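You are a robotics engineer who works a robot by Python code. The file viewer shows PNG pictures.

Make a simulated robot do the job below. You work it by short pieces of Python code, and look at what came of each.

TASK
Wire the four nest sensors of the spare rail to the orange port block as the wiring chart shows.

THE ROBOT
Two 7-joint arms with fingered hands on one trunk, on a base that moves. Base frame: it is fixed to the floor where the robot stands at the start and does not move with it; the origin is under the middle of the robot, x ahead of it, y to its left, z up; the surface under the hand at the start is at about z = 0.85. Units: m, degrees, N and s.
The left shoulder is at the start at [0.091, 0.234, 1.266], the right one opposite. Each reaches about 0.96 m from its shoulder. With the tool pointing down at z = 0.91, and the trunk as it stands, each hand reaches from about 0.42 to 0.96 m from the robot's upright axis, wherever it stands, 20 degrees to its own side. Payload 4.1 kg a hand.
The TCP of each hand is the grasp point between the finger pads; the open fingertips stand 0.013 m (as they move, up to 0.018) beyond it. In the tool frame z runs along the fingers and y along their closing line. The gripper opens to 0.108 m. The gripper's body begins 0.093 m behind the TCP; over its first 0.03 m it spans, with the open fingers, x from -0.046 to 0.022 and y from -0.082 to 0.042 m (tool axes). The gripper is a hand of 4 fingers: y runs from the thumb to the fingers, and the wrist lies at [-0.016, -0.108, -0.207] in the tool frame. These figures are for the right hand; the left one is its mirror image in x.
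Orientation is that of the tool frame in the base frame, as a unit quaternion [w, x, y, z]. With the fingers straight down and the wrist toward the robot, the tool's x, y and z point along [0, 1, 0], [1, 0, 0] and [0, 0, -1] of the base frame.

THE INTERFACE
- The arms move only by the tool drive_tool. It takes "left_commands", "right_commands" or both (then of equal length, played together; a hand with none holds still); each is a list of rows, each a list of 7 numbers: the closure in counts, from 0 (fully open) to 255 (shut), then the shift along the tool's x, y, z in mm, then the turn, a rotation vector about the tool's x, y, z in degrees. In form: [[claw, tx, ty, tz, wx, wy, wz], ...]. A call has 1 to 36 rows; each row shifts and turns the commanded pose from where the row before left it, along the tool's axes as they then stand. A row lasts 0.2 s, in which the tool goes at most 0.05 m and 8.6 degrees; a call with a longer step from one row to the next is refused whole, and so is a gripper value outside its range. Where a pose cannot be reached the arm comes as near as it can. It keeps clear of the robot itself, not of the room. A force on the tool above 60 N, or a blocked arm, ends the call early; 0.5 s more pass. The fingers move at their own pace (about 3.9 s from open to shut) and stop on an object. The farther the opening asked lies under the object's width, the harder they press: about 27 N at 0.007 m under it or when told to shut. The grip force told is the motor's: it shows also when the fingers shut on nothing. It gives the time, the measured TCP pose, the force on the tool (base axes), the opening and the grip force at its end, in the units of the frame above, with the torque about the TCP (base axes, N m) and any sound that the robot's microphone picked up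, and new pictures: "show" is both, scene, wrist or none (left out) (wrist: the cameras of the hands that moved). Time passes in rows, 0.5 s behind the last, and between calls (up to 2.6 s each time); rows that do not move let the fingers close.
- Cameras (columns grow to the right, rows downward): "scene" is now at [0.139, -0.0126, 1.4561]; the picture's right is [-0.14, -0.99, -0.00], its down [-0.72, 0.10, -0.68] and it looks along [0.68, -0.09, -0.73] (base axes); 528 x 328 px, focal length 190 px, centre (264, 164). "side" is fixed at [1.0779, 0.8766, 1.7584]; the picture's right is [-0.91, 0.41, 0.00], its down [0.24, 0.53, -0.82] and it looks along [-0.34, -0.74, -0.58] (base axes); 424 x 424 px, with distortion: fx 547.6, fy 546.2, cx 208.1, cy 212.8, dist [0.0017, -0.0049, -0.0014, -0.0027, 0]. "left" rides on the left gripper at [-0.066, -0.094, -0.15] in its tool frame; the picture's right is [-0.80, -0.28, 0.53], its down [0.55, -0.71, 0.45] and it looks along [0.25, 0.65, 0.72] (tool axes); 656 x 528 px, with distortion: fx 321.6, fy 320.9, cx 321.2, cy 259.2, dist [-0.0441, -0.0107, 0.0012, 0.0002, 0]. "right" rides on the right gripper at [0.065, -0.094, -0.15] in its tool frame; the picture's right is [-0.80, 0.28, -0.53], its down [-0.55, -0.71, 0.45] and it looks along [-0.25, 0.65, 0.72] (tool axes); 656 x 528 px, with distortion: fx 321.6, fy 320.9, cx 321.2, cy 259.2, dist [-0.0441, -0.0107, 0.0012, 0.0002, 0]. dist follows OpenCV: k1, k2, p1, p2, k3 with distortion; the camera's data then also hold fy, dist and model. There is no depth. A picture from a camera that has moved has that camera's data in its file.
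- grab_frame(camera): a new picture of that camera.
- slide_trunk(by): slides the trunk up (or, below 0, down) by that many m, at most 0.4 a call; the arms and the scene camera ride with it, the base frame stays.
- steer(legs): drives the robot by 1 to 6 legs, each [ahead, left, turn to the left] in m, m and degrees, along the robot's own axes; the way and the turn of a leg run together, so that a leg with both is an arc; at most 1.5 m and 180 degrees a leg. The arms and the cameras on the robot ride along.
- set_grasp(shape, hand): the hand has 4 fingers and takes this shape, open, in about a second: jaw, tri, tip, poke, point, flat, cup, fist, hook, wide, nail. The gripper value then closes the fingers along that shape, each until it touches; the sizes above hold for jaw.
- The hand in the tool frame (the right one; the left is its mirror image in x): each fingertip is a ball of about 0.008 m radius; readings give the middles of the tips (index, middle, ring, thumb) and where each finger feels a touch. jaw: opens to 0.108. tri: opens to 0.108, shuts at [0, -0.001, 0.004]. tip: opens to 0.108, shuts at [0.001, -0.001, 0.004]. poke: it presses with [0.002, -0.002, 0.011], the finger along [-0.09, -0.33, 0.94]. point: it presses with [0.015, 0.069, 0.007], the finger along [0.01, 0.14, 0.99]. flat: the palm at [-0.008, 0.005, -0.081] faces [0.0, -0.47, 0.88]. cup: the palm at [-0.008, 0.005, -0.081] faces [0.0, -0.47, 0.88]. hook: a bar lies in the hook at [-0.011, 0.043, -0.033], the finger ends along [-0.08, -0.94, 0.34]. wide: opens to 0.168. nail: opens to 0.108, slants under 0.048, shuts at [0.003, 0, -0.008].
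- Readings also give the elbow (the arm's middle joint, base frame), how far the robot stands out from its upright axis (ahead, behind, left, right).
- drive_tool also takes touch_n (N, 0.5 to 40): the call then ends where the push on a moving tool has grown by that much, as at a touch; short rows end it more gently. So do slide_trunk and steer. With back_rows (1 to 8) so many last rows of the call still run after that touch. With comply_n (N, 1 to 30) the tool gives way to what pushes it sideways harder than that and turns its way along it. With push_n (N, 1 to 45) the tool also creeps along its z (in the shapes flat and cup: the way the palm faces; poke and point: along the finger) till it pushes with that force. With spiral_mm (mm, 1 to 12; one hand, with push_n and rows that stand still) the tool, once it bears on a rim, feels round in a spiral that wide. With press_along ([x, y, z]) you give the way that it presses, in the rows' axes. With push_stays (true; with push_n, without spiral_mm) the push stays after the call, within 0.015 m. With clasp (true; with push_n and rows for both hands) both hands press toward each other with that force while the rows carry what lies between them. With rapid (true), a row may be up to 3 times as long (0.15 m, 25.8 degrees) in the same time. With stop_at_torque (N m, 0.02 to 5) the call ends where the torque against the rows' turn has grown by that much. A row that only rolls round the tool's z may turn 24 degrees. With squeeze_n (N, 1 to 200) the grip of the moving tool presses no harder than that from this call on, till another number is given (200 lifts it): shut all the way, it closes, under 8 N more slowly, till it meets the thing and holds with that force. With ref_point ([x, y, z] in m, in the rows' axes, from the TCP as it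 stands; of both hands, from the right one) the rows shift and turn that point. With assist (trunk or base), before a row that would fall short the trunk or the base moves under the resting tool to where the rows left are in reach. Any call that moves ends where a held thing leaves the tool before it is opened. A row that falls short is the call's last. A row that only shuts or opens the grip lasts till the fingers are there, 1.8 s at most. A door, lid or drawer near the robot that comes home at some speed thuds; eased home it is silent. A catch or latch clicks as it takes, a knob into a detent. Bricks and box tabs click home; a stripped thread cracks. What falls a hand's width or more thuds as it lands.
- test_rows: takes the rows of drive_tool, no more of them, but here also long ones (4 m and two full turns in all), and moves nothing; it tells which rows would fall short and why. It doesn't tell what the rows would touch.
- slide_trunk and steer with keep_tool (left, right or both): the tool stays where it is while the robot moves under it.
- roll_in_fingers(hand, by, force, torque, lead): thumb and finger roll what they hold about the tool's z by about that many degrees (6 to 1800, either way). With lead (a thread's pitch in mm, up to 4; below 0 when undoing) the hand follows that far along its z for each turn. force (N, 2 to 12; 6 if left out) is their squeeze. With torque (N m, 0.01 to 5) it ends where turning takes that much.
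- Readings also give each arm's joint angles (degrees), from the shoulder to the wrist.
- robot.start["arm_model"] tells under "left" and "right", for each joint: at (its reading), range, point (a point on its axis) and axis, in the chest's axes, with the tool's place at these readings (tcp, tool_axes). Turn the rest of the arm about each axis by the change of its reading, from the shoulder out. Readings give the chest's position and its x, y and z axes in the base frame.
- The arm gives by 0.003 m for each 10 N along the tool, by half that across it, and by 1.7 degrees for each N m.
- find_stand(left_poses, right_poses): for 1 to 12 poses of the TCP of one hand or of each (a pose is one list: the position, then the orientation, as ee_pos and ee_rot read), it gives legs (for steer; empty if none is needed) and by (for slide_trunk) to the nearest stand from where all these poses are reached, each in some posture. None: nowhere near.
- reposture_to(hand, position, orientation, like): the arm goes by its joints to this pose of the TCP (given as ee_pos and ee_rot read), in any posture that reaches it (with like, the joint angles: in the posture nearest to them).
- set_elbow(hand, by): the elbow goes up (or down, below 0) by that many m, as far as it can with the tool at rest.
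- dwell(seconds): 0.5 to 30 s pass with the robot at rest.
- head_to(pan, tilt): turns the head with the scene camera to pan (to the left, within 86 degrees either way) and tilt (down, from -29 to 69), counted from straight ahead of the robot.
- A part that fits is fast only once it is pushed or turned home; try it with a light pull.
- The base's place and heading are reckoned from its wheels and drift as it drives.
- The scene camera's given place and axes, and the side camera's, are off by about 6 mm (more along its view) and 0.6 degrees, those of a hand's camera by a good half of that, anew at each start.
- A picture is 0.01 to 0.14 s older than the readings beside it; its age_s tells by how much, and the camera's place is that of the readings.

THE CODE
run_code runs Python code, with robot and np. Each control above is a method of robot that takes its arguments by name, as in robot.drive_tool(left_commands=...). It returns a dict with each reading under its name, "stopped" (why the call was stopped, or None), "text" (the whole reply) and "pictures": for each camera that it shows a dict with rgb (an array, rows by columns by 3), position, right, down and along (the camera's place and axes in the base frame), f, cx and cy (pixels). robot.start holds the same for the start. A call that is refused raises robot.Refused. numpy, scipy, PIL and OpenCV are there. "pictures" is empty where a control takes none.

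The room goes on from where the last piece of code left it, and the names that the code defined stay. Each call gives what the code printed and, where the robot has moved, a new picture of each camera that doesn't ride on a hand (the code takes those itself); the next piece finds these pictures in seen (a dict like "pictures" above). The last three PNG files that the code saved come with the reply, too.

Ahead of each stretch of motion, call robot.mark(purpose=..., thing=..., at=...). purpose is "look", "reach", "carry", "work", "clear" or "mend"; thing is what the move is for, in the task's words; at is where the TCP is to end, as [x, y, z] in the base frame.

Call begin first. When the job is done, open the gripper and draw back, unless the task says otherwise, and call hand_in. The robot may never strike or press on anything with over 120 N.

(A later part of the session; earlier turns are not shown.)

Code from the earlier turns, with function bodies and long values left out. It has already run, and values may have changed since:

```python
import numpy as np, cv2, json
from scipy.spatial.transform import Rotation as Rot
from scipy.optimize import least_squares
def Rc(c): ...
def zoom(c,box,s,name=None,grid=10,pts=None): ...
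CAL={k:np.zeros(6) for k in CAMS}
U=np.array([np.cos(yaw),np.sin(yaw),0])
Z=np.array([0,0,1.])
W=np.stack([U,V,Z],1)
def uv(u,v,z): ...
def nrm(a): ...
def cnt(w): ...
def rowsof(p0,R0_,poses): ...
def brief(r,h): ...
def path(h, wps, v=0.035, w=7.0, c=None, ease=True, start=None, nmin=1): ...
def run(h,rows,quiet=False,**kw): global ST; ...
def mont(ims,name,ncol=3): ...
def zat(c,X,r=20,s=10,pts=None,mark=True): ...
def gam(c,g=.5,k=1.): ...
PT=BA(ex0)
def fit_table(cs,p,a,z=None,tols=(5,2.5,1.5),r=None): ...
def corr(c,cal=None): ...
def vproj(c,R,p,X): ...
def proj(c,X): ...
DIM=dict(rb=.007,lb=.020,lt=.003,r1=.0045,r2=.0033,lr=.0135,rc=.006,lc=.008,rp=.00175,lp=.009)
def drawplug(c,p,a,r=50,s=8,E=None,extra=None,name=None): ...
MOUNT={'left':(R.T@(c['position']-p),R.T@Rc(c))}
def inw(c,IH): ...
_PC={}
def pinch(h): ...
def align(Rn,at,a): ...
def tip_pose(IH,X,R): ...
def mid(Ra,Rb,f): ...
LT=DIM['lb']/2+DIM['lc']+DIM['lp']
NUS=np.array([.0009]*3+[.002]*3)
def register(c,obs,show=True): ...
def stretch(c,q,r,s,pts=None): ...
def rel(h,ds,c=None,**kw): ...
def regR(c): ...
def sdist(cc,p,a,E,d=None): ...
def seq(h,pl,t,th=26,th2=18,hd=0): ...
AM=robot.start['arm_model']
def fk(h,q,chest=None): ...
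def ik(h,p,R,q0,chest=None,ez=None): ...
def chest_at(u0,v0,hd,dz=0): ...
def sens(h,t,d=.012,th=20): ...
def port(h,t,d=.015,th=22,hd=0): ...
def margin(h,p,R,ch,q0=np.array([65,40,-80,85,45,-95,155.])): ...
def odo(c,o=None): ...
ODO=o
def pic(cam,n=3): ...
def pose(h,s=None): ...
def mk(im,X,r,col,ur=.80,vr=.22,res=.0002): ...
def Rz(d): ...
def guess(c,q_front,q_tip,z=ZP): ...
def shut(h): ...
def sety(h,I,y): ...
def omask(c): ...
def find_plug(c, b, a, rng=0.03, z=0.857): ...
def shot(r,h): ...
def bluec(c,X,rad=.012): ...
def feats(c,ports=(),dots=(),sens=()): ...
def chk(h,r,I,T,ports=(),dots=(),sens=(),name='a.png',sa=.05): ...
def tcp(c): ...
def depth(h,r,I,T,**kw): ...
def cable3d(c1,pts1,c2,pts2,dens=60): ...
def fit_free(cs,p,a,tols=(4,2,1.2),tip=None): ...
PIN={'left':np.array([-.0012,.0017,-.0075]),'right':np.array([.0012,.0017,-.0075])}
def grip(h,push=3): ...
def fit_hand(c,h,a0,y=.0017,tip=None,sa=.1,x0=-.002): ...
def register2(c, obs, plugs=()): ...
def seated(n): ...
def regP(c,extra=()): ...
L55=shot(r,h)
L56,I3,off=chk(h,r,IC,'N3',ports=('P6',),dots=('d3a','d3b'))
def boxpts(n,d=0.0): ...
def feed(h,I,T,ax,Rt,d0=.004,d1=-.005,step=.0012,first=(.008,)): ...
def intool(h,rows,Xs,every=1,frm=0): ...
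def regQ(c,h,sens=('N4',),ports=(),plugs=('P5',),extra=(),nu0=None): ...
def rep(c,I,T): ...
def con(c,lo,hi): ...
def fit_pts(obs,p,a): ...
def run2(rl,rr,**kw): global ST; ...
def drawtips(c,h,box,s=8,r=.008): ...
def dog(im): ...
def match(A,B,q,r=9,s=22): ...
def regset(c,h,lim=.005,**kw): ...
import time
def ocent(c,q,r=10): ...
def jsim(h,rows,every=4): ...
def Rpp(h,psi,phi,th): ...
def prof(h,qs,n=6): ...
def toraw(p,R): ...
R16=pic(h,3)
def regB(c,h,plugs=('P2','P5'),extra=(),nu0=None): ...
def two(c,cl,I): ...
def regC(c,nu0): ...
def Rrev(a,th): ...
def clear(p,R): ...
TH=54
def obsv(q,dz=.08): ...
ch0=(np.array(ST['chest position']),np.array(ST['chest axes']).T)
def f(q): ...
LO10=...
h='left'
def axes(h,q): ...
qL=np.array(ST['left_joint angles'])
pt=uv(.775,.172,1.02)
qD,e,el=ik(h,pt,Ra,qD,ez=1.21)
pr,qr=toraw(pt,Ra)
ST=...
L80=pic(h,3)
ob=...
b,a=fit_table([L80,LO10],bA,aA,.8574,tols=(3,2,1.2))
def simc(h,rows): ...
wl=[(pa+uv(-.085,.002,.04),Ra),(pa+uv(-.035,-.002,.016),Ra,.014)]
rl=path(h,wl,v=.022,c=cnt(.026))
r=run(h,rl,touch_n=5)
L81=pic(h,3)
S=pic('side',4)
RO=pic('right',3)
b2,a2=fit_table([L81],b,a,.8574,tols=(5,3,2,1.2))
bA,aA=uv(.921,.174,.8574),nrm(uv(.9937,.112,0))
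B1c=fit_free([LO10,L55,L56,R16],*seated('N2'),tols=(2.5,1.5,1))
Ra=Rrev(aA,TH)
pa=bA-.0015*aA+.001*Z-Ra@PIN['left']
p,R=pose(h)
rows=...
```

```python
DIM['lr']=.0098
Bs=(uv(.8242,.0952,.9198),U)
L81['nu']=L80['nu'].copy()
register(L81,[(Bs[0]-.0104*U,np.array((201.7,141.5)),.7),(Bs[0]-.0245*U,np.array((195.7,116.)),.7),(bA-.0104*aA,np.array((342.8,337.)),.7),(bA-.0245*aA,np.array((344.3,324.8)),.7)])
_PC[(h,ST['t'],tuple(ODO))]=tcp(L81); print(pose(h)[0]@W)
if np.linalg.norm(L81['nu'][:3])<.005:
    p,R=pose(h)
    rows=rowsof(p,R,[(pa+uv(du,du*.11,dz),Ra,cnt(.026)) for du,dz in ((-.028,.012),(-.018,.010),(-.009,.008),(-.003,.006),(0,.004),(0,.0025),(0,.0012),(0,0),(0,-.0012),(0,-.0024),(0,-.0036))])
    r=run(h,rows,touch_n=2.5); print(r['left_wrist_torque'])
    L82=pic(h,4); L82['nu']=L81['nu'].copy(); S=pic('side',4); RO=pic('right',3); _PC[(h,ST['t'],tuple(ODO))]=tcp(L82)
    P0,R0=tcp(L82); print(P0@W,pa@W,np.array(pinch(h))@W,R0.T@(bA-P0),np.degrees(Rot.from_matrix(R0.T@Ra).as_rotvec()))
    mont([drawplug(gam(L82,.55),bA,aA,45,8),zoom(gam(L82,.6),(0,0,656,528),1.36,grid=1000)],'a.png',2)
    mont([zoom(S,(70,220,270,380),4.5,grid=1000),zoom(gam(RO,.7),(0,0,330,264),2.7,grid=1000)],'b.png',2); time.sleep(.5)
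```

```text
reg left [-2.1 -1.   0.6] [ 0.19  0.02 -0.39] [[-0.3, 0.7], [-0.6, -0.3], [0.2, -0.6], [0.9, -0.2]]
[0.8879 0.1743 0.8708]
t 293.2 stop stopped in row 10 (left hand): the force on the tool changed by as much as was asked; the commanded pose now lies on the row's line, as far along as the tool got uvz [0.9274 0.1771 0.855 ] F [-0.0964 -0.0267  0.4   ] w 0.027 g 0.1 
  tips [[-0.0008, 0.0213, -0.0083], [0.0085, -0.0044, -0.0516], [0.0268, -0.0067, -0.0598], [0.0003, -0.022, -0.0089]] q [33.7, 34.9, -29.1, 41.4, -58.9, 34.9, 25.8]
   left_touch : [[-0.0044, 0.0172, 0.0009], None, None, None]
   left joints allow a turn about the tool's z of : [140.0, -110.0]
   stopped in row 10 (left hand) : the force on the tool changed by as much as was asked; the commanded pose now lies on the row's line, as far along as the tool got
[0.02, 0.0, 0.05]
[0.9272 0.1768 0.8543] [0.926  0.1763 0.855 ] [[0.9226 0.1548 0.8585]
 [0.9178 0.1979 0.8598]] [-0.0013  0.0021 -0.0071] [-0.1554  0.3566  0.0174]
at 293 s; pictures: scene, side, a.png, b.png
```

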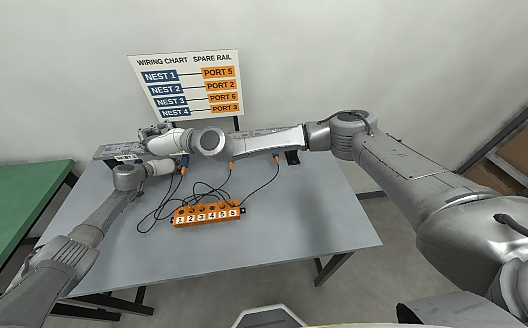

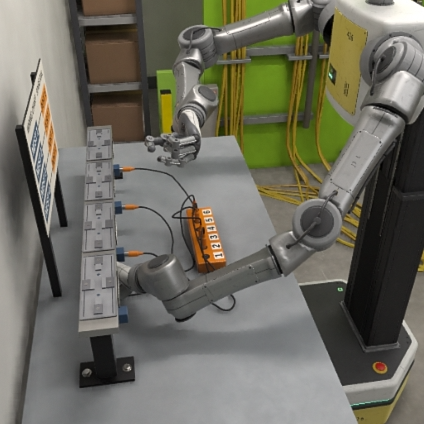

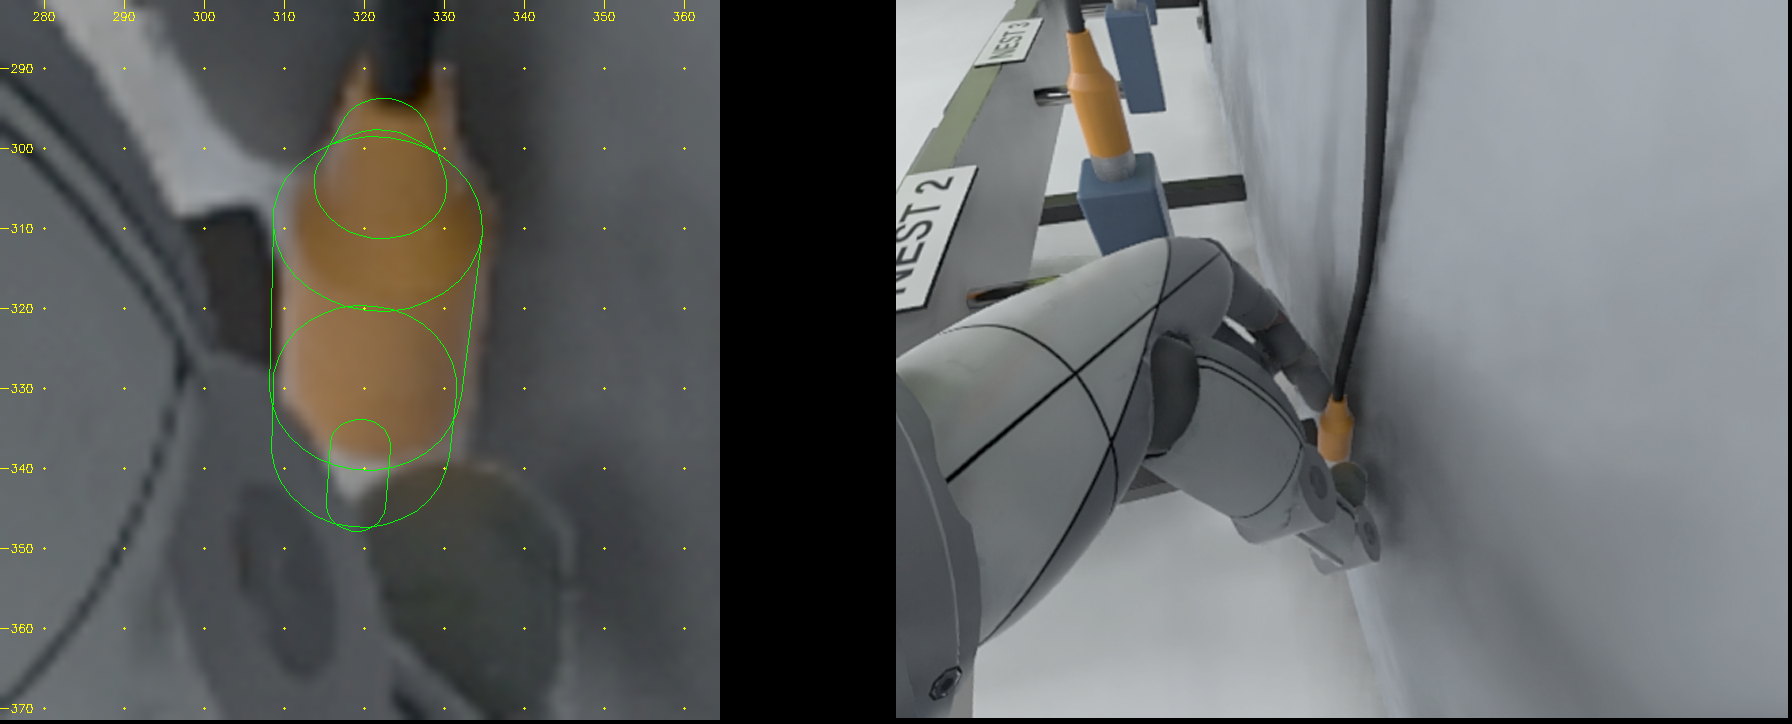

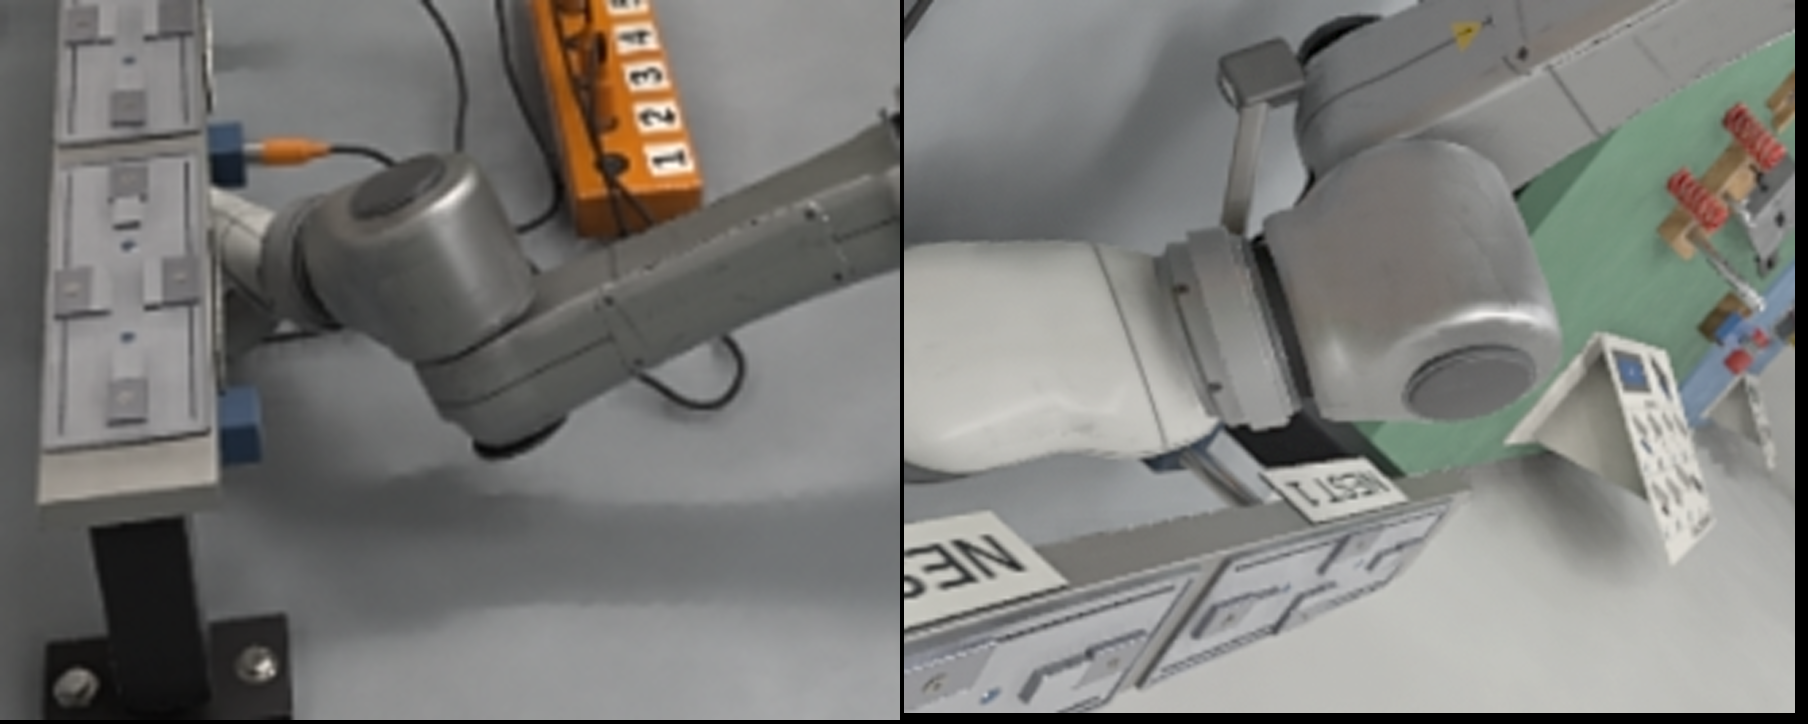

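```python
dn=(pose(h)[1].T@-Z).tolist()
r=run(h,[[255,0,0,0,0,0,0]]*3,push_n=3,press_along=dn,squeeze_n=5); c1=pic(h,2)
r=run(h,[[255,0,0,0,0,0,0]]*3,push_n=3,press_along=dn,squeeze_n=12); L83=pic(h,4); L83['nu']=L81['nu'].copy()
print(r['left_wrist_torque'])
P0,R0=tcp(L83); print([ (P0+R0@np.array(t))@W for t in r['left_touch'] if t], np.array(pinch(h))@W)
mont([zoom(gam(c,.55),(285,265,365,365),7,grid=10) for c in (L82,c1,L83)],'a.png',3); time.sleep(.5)
```

```text
t 295.1 stop None uvz [0.9265 0.177  0.8542] F [0.9963 0.8986 4.1   ] w 0.0096 g 5.2 
  tips [[-0.0033, 0.0124, -0.0085], [0.0094, -0.0035, -0.06], [0.0272, -0.0057, -0.0675], [-0.0023, -0.0113, -0.0091]] q [33.6, 35.0, -29.2, 41.7, -59.0, 34.7, 26.1]
   left_mean force : [0.54, -0.24, 2.98]
   left_touch : [[-0.0036, 0.0079, -0.0049], None, None, [-0.0027, -0.0053, -0.0067]]
   right_mean force : [0.03, 0.08, 0.19]
   left joints allow a turn about the tool's z of : [140.0, -110.0]
t 296.2 stop None uvz [0.9266 0.1766 0.8545] F [ 1.0972 -0.2149  2.8   ] w 0.0093 g 11.7 
  tips [[-0.0033, 0.0124, -0.0085], [0.0089, -0.0029, -0.0628], [0.0274, -0.0036, -0.0707], [-0.0023, -0.0113, -0.0091]] q [33.7, 35.0, -29.2, 41.7, -58.9, 34.7, 26.1]
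   left_mean force : [0.76, -0.38, 3.71]
   left_touch : [[-0.004, 0.0078, -0.0049], None, None, [-0.0012, -0.0058, -0.0075]]
   right_mean force : [0.21, -0.19, 0.09]
   left joints allow a turn about the tool's z of : [140.0, -110.0]
[-0.02, 0.0, 0.02]
[array([0.9188, 0.1693, 0.8564]), array([0.9168, 0.1827, 0.8603])] [[0.9193 0.1658 0.8588]
 [0.9166 0.1893 0.8602]]
at 296 s; pictures: scene, side, a.png
```

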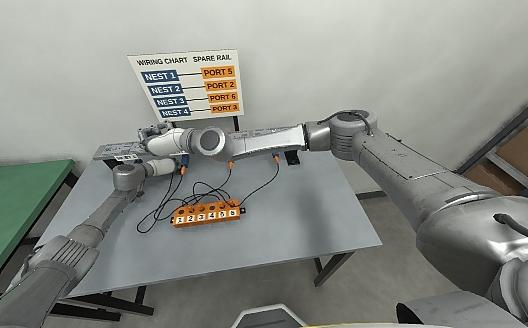

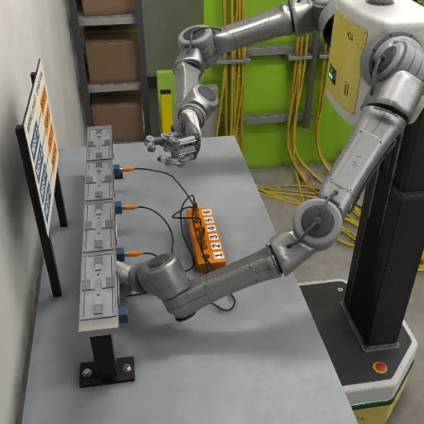

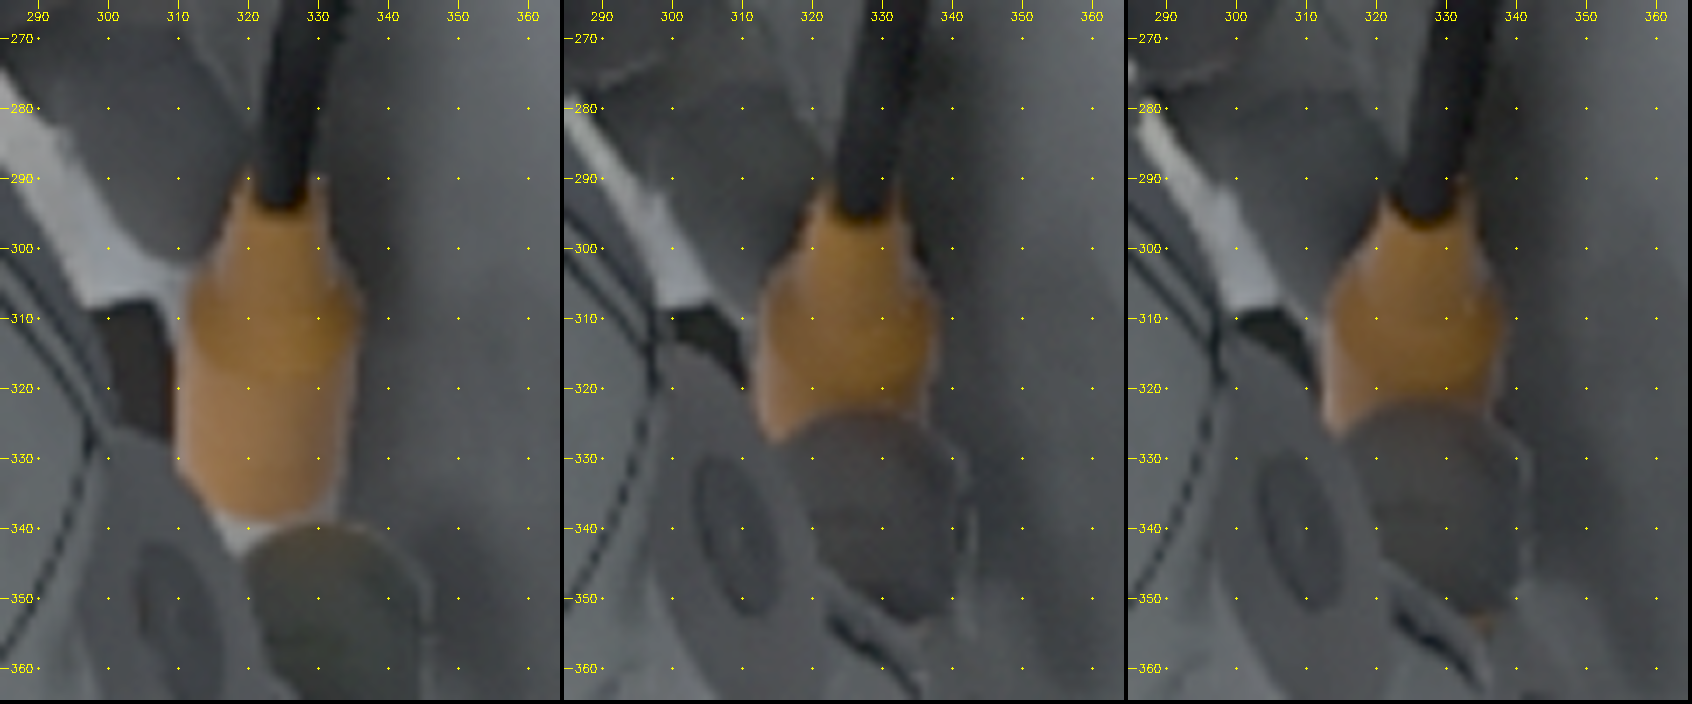

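```python
IA=(np.array([-.0018,.0015,-.0065]),R0.T@aA); print(IA)
_PC[(h,ST['t'],tuple(ODO))]=tcp(L83)
p,R=pose(h); Rn=align(Rrev(U,TH),IA[1],U)
wl=[(p+uv(-.012,0,.009),R,.008),(p+uv(-.07,.002,.018),R,.018),(p+uv(-.125,.03,.04),mid(R,Rn,.3)),tip_pose(IA,PT['N1']+uv(-.04,-.03,-.006),mid(R,Rn,.8)),tip_pose(IA,PT['N1']-.028*U,Rn)+(.014,)]
rl=path(h,wl,v=.02); simc(h,rl)
robot.mark(purpose='carry',thing='loose plug of the PORT 5 lead, to the NEST 1 sensor',at=tip_pose(IA,PT['N1']-.006*U,Rn)[0].tolist())
r=run(h,rl,squeeze_n=17)
L84=pic(h,6); S=pic('side',12); RO=pic('right',8)
RO['nus']=1.5
pp=inw(L84,IA); print((pp[0]+LT*pp[1]-PT['N1'])@W*1e3)
mont([drawplug(gam(L84,.6),*pp,45,8),zoom(gam(L84,.7),(0,0,656,528),1.36,grid=1000,pts=proj(corr(L84),np.array([PT['N1'],PT['boltRL'],PT['N2'],PT['N3']])))],'a.png',2)
mont([drawplug(S,*pp,25,14,extra=boxpts('N1',.002)),drawplug(gam(RO,.7),*pp,50,7,extra=boxpts('N1',.002))],'b.png',2); time.sleep(.5)
```

```text
(array([-0.0018,  0.0015, -0.0065]), array([0.592 , 0.0038, 0.8059]))
0 [0.921 0.178 0.859] 0.896 {'rail': (26, 11), 'l1': (21, 13), 'l2': (25, 7), 'n1': (27, 13), 'n2': (19, 4), 'p2': (33, 7)}
1 [0.914 0.178 0.864] 0.9 {'rail': (25, 11), 'l1': (26, 13), 'l2': (19, 7), 'n1': (33, 13), 'n2': (19, 4), 'p2': (34, 6)}
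2 [0.901 0.178 0.867] 0.904 {'rail': (30, 7), 'l2': (15, 7), 'n2': (19, 4), 'p2': (32, 6)}
3 [0.884 0.179 0.87 ] 0.907 {'rail': (33, 7), 'l2': (20, 7), 'n2': (20, 4), 'p2': (34, 6)}
4 [0.866 0.179 0.873] 0.91 {'l2': (31, 7), 'n2': (20, 4)}
5 [0.849 0.183 0.877] 0.914 {'n2': (23, 3)}
6 [0.832 0.191 0.884] 0.92 {'n2': (30, 3)}
7 [0.816 0.199 0.89 ] 0.927 {}
8 [0.801 0.21  0.897] 0.933 {}
9 [0.793 0.227 0.902] 0.938 {}
10 [0.788 0.245 0.906] 0.943 {}
11 [0.784 0.262 0.911] 0.947 {}
12 [0.786 0.277 0.914] 0.95 {}
13 [0.791 0.289 0.916] 0.953 {}
14 [0.794 0.296 0.918] 0.954 {}
every row is in reach
t 299.8 stop None uvz [0.7936 0.2936 0.9142] F [-0.1393 -0.2461 -0.7   ] w 0.0087 g 7.5 
  tips [[-0.0018, 0.0125, -0.0067], [0.0089, -0.0029, -0.0628], [0.0274, -0.0036, -0.0707], [-0.0023, -0.0113, -0.0091]] q [14.6, 54.7, -21.6, 65.4, -52.3, 44.3, 26.8]
   left_touch : [[-0.0028, 0.0082, -0.0068], None, None, [-0.0017, -0.0059, -0.0065]]
   left joints allow a turn about the tool's z of : [170.0, -140.0]
[-26.9718  -0.1572  -2.7335]
at 300 s; pictures: scene, side, a.png, b.png
```

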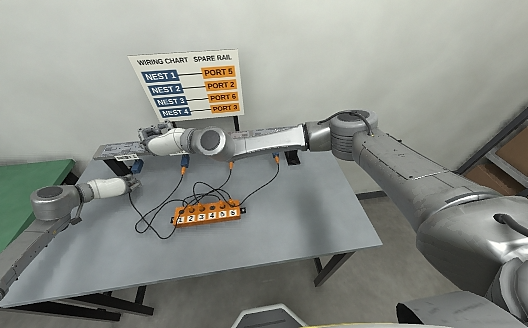

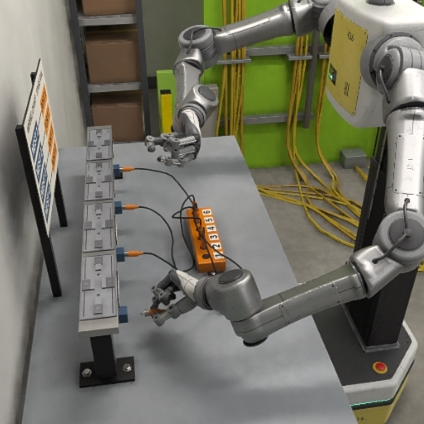

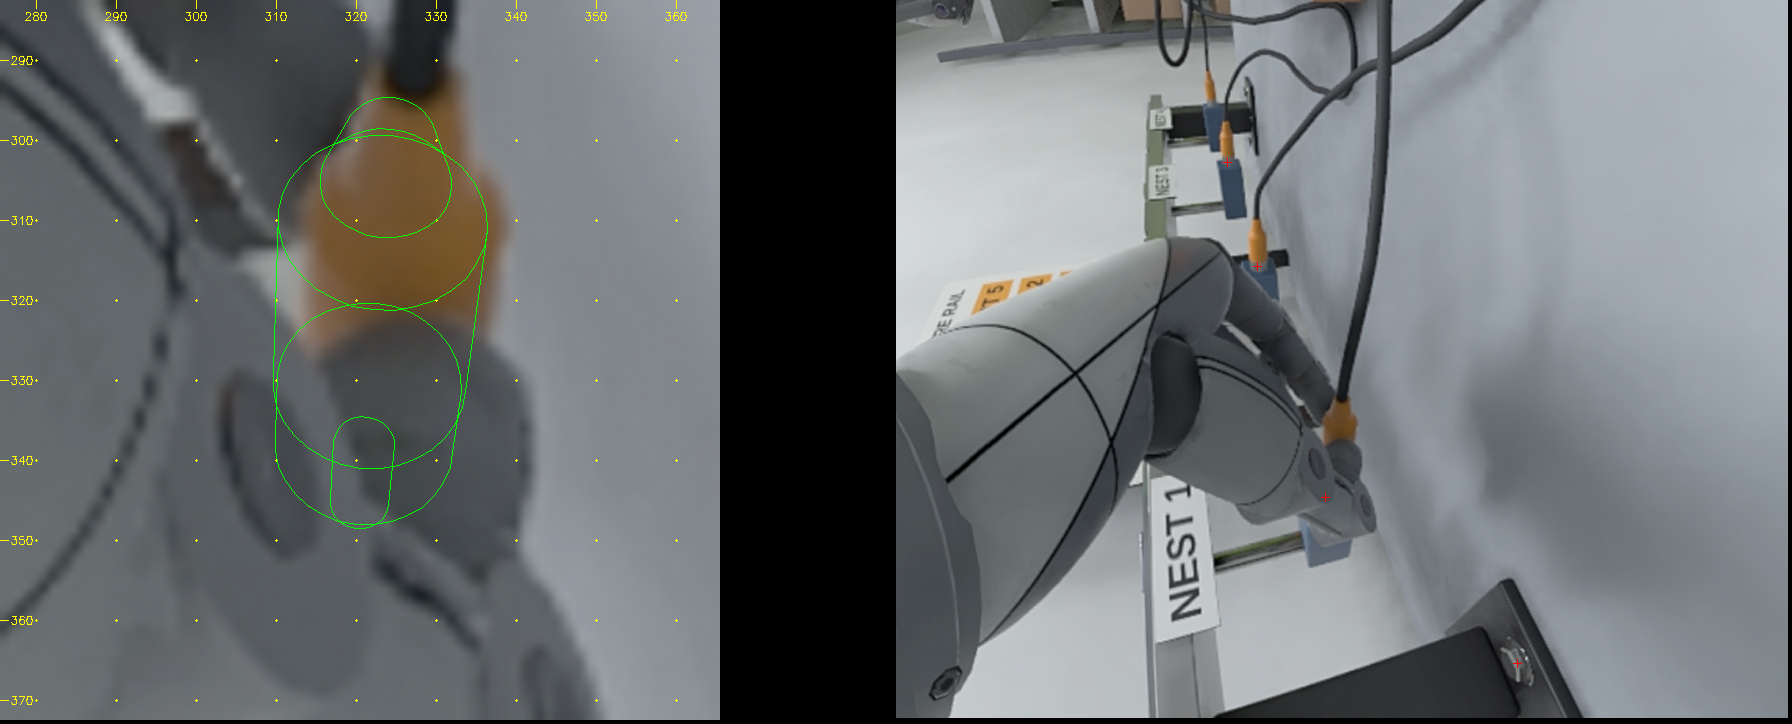

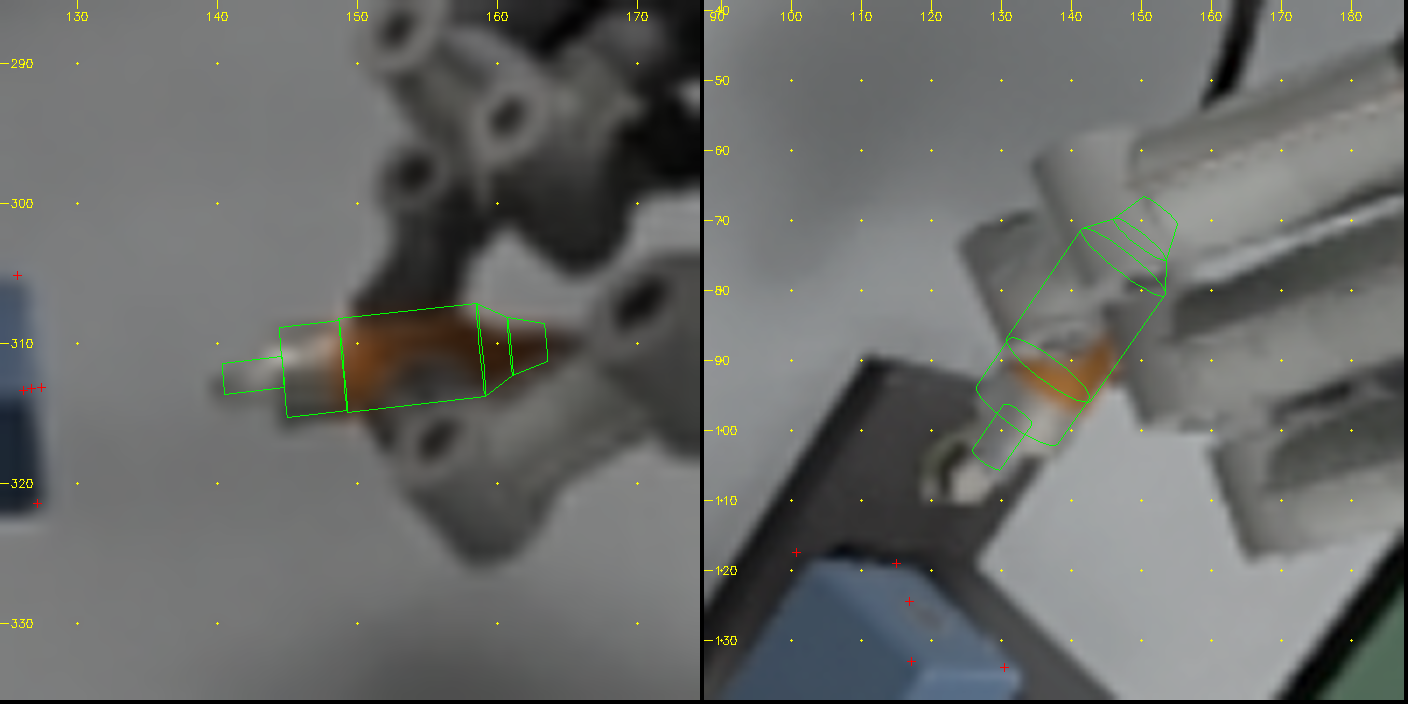

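```python
from scipy.ndimage import map_coordinates
def edge_off(c,Xa,Xb,w=3.,n=25,lin=True):
    # sub-pixel offset of the strongest edge across the projected segment
    cc=corr(c); q=proj(cc,np.linspace(Xa,Xb,n)); t=nrm(q[-1]-q[0]); nn=np.array([-t[1],t[0]]); s=np.arange(-w,w+1e-9,.1)
    P=q[:,None]+s[None,:,None]*nn; im=c['rgb'].astype(float)@[.3,.59,.11]
    pr=map_coordinates(im,[P[...,1],P[...,0]],order=3).mean(0); g=np.abs(np.gradient(pr)); k=g.argmax()
    return s[k],nn,q[n//2],g[k]*10
def boxreg(c,n,edges,extra=()):
    R=Rc(c); obs=[]
    for (a0,a1) in edges:
        Xa,Xb=PT[n]+uv(*a0),PT[n]+uv(*a1); s,nn,q,g=edge_off(c,Xa,Xb); obs.append(((Xa+Xb)/2,nn,(q+s*nn)@nn)); print('  edge',round(s,1),round(g))
    def f(v):
        e=CAL[c['cam']]+v; pr=lambda X:vproj(c,R@cv2.Rodrigues(e[3:])[0],c['position']+R@e[:3],X[None])[0]
        return np.r_[[(pr(X)@nn-d)/.2 for X,nn,d in obs],np.ravel([(pr(X)-q)/s_ for X,q,s_ in extra]),(v-n0)/NUS/1.5]
    n0=c.get('nu',np.zeros(6)).copy(); s=least_squares(f,n0,x_scale=.001); c['nu']=s.x; print('  res',np.round(s.fun[:-6]*.2,2))
e=.0117
EdS=[((.004,-e,e),(.016,-e,e)),((.004,e,-e),(.016,e,-e)),((.004,e,e),(.016,e,e)),((.0015,-.009,e),(.0015,.009,e)),((.0015,e,.009),(.0015,e,-.009))]
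EdR=[((.005,-e,-e),(.03,-e,-e)),((.005,e,e),(.03,e,e)),((.0015,e,.008),(.0015,e,-.008)),((.0015,-.008,-e),(.0015,.008,-e))]
boxreg(S,'N1',EdS)
RO['nu']=np.zeros(6); register(RO,[(PT['N1']+.001*U,np.array((118.9,126.3)),.3)]); boxreg(RO,'N1',EdR,[(PT['N1']+.001*U,np.array((118.9,126.3)),.3)])
L84['nus']=1.5
ob=[(seated(n)[0],proj(corr(L84),fit_free([L84],*seated(n),tols=(3,2,1.2))[0])[0],.5) for n in ('N2','N3')]; register(L84,ob)
DIM['lr']=.0125
p0=inw(L84,IA); pp=fit_free([L84,S,RO],*p0,tols=(3,2,1.2)); print((pp[0]+LT*pp[1]-PT['N1'])@W*1e3,pp[1]@W); P0,R0=tcp(L84); print(R0.T@(pp[0]-P0),R0.T@pp[1])
mont([drawplug(gam(L84,.6),*pp,35,9),drawplug(con(S,20,170),*pp,25,12.6,extra=boxpts('N1',.0015)),drawplug(gam(RO,.7),*pp,40,7.8,extra=boxpts('N1',.0015)),zoom(con(RO,30,110),(95,108,140,148),14,grid=5,pts=proj(corr(RO),np.array(boxpts('N1',.0015)))),zoom(con(S,20,170),(112,295,167,335),11.5,grid=5,pts=proj(corr(S),np.array(boxpts('N1',.0015)))),zoom(gam(L84,.6),(280,370,360,430),8,pts=proj(corr(L84),np.array(boxpts('N1',.0615))))],'h.png',3)
```

```text
edge 0.2 33
  edge -0.8 72
  edge -0.5 31
  edge -0.4 25
  edge -0.4 52
  res [-0.56  0.43  0.13 -0.01  0.01]
reg right [ 0.2 -0.7 -1.1] [ 0.07 -0.15 -0.01] [[-0.1, -0.0]]
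  edge 0.8 13
  edge -1.5 34
  edge 0.1 19
  edge -0.1 33
  res [-0.92  1.14  0.03  0.11  0.13  0.04]
reg left [-0.1 -0.3  0.9] [-0.01 -0.07 -0.02] [[-0.2, -0.1], [0.0, 0.1]]
[-24.5969  -8.62    -3.0419] [ 0.9847 -0.1731  0.0195]
[-0.0015  0.0046 -0.0031] [0.5919 0.1811 0.7854]
at 300 s; pictures: h.png
```

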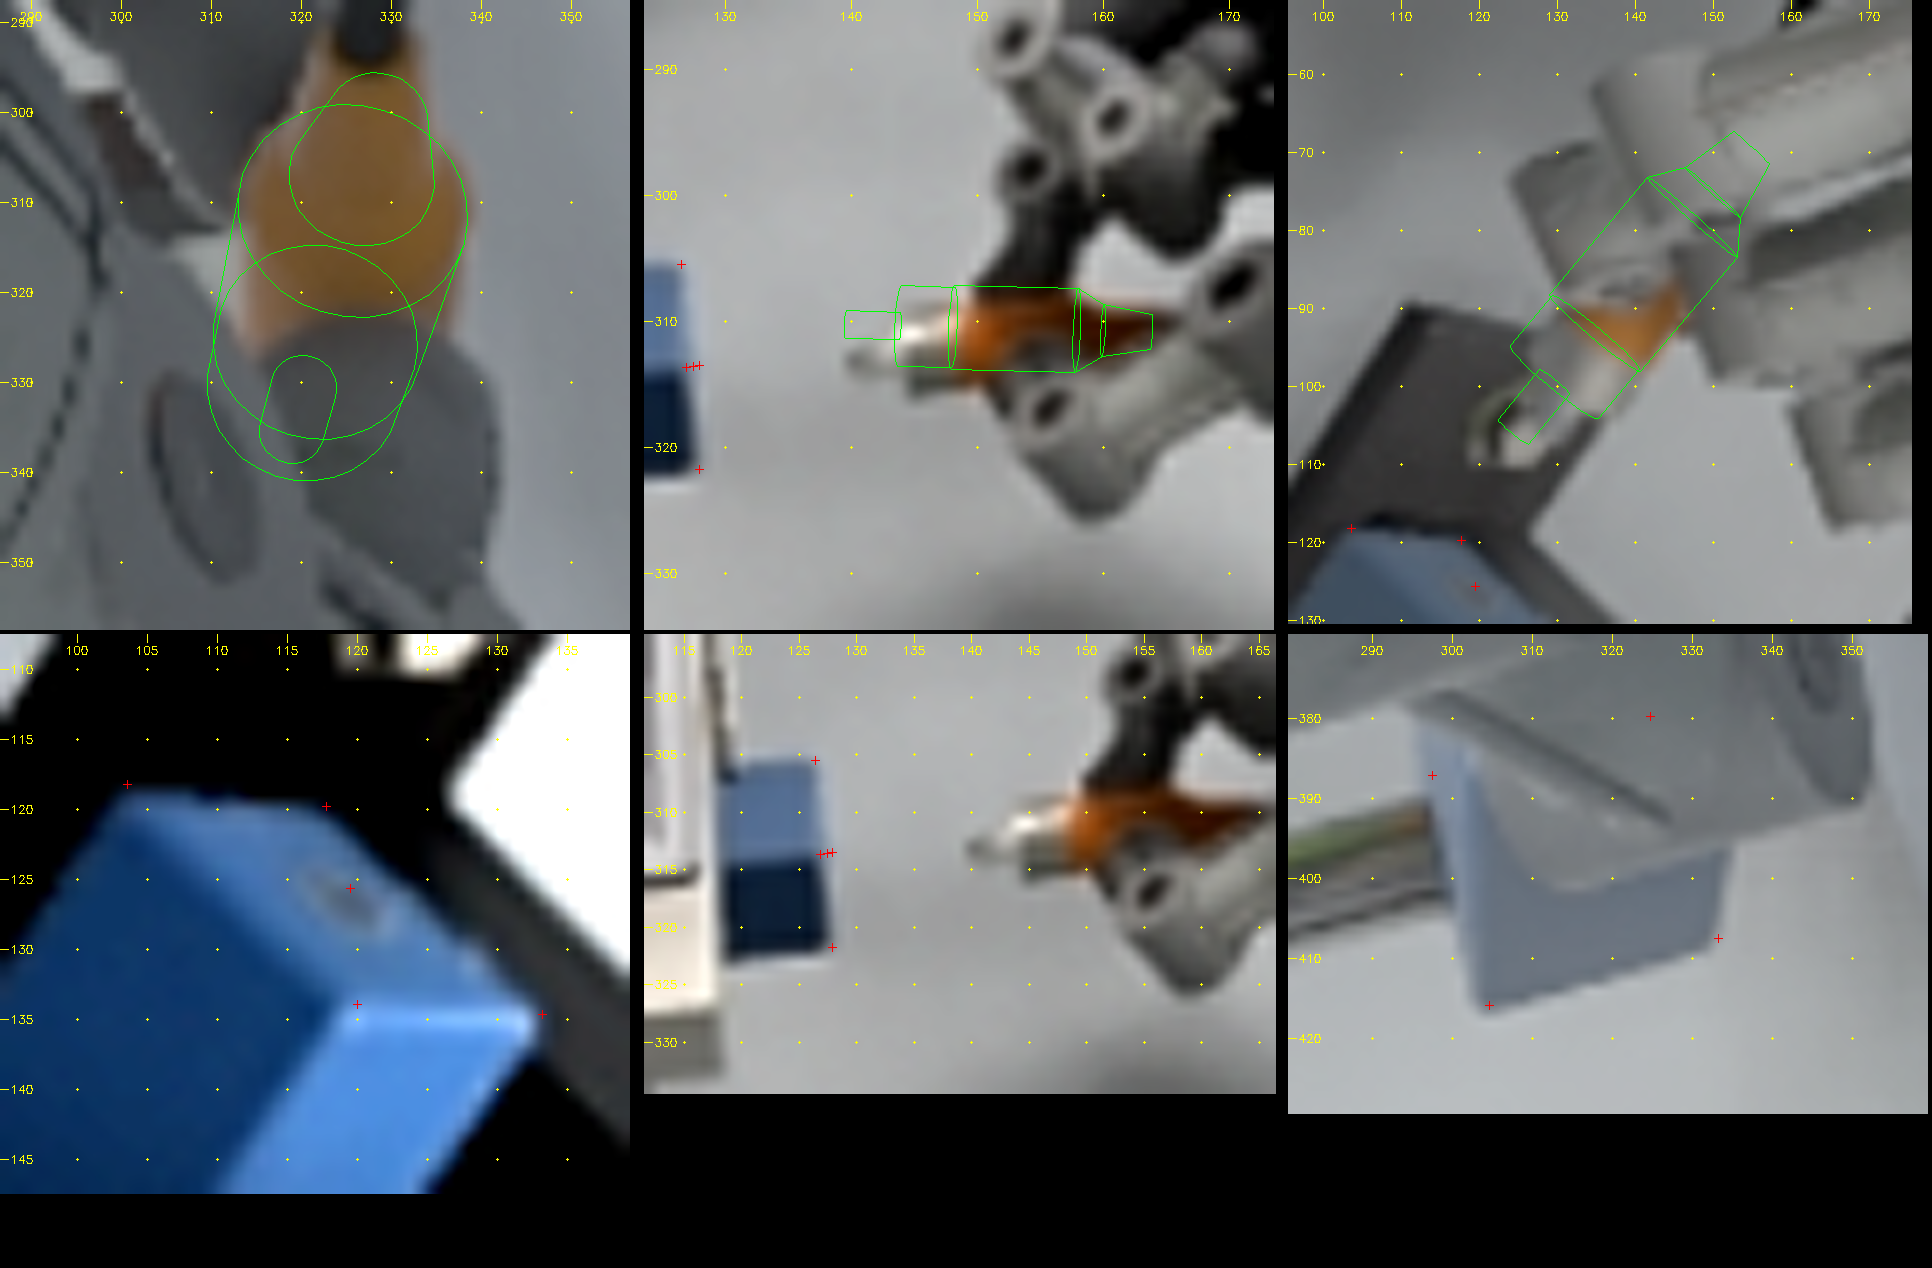

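View /workdir/runs/start0/h.png

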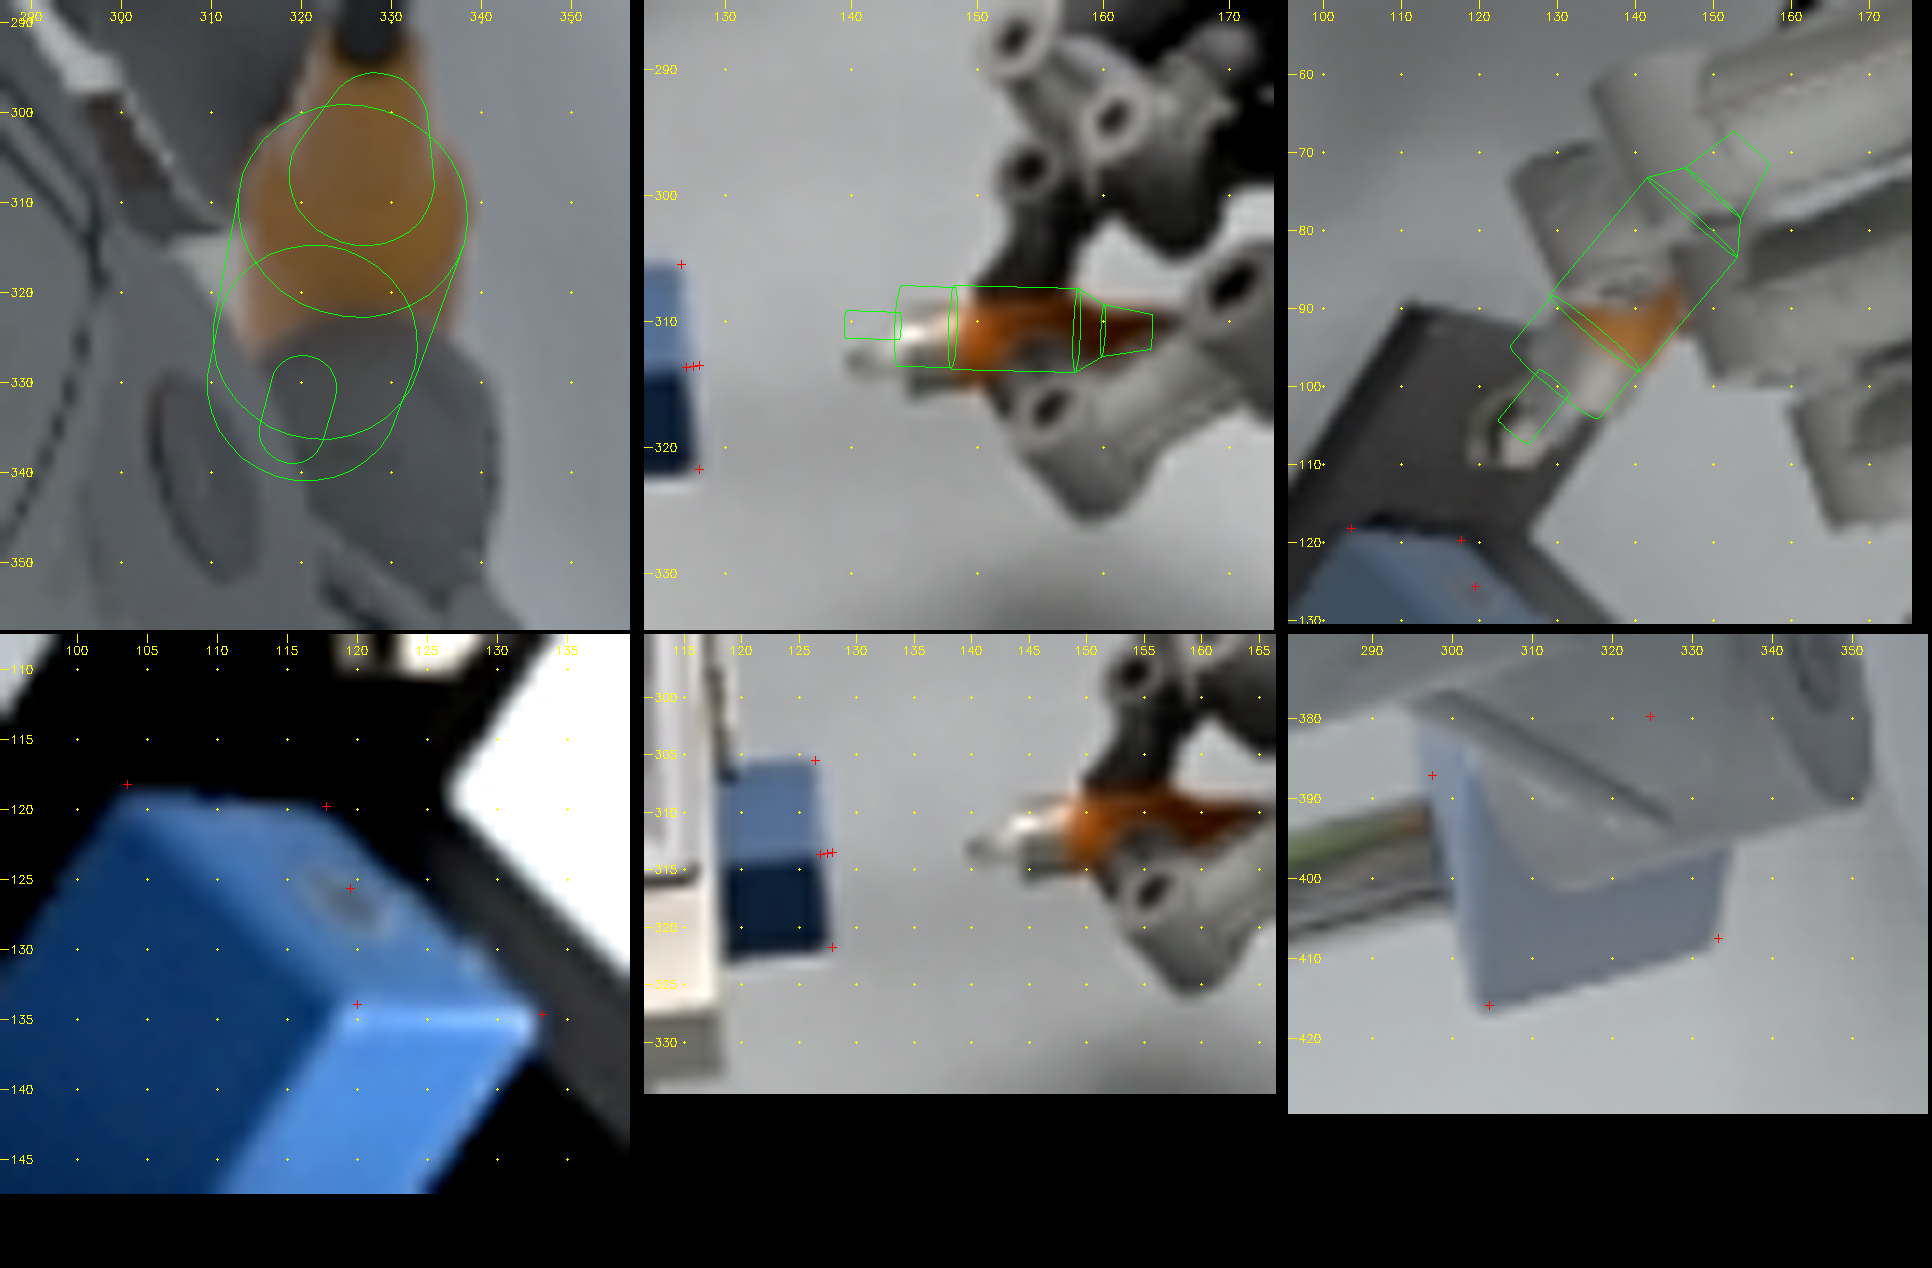

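```python
register(L84,ob+[(PT['N1']+uv(.0615,.012,0),np.array((318.2,413.2)),(.3))])
lb=DIM['lb']/2
obs=[(S,LT,(139.7,312.9),(.6,.25)),(S,lb+.009,(144.3,312.3),(.5,.25)),(S,lb,(148.5,311.9),(.4,.25)),(S,-.027,(165.7,310.2),(2,.4)),(RO,lb,(136.8,93.),.4),(RO,lb+.009,(132,99.6),.5),(L84,-lb,(326.3,310.5),(.4,2)),(L84,.004,(325.1,324),(.4,20)),(L84,-.027,(327.7,291.5),(.4,5))]
pp=fit_pts(obs,*p0); print((pp[0]+LT*pp[1]-PT['N1'])@W*1e3,pp[1]@W); P0,R0=tcp(L84); IA2=(R0.T@(pp[0]-P0),R0.T@pp[1]); print(IA2)
_PC[(h,ST['t'],tuple(ODO))]=tcp(L84)
if np.linalg.norm(IA2[0]-IA[0])<.004 and IA2[1]@IA[1]>.997:
    IA=IA2; p,R=pose(h); Rn=align(R,IA[1],U)
    r=run(h,rowsof(p,R,[tip_pose(IA,PT['N1']-d*U,Rn)+(255,) for d in (.021,.014,.009,.006)]),squeeze_n=20)
    nuS,nuRO=S['nu'].copy(),RO['nu'].copy()
    def look3(nuL):
        L=pic('left',6); L['nu']=nuL.copy(); L['nus']=1.5
        ob=[(seated(n)[0],proj(corr(L),fit_free([L],*seated(n),tols=(3,2,1.2))[0])[0],.5) for n in ('N2','N3')]; register(L,ob)
        S=pic('side',12); S['nu']=nuS.copy(); RO=pic('right',8); RO['nu']=nuRO.copy(); boxreg(RO,'N1',EdR); return L,S,RO
    L85,S,RO=look3(L84['nu'])
    pp=inw(L85,IA); print((pp[0]+LT*pp[1]-PT['N1'])@W*1e3)
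    def show3(L,S,RO,pp,name):
        mont([drawplug(gam(L,.6),*pp,35,9),drawplug(con(S,20,170),*pp,21,15,extra=boxpts('N1',.0015)),drawplug(con(RO,20,150),*pp,26,12,extra=boxpts('N1',.0015)),zat(gam(L,.6),pp[0]+.008*pp[1],35,9,mark=False),zat(con(S,20,170),pp[0]+.008*pp[1],21,15,mark=False),zat(con(RO,20,150),pp[0]+.008*pp[1],26,12,mark=False)],name,3)
    show3(L85,S,RO,pp,'i.png'); time.sleep(.5)
```

```text
reg left [ 0.3 -1.3  0.2] [ 0.03 -0.08 -0.16] [[-0.5, 0.1], [0.1, 0.1], [0.1, -0.1]]
res [ 0.2  0.1 -0.4  0.6 -0.3  0.4  0.2 -0.3 -0.4 -0.4  0.1 -0.6 -0.4  0.5 -0.8  0.1  0.5  0.3]
[-24.7132  -1.9014  -4.1971] [ 1.     -0.0053  0.0041]
(array([-0.002 ,  0.0016, -0.0039]), array([0.5904, 0.0134, 0.807 ]))
t 301.1 stop None uvz [0.8141 0.2957 0.9193] F [ 1.247  -0.3809 -0.1   ] w 0.0088 g 9.0 
  tips [[-0.0028, 0.0127, -0.0072], [0.0089, -0.0029, -0.0628], [0.0274, -0.0036, -0.0707], [-0.0023, -0.0113, -0.0091]] q [18.2, 54.0, -22.9, 61.6, -52.3, 45.5, 26.8]
   left_touch : [[-0.0031, 0.0078, -0.0065], None, None, [-0.0027, -0.0058, -0.007]]
   left joints allow a turn about the tool's z of : [180.0, -140.0]
reg left [-0.9 -1.   0.8] [ 0.02 -0.07 -0.02] [[-0.2, -0.4], [0.0, 0.3]]
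  edge 1.0 12
  edge -1.0 34
  edge -0.3 8
  edge -0.1 26
  res [-0.79  0.97  0.14  0.18]
[-5.1483  0.5347  1.6179]
at 301 s; pictures: scene, side, i.png
```

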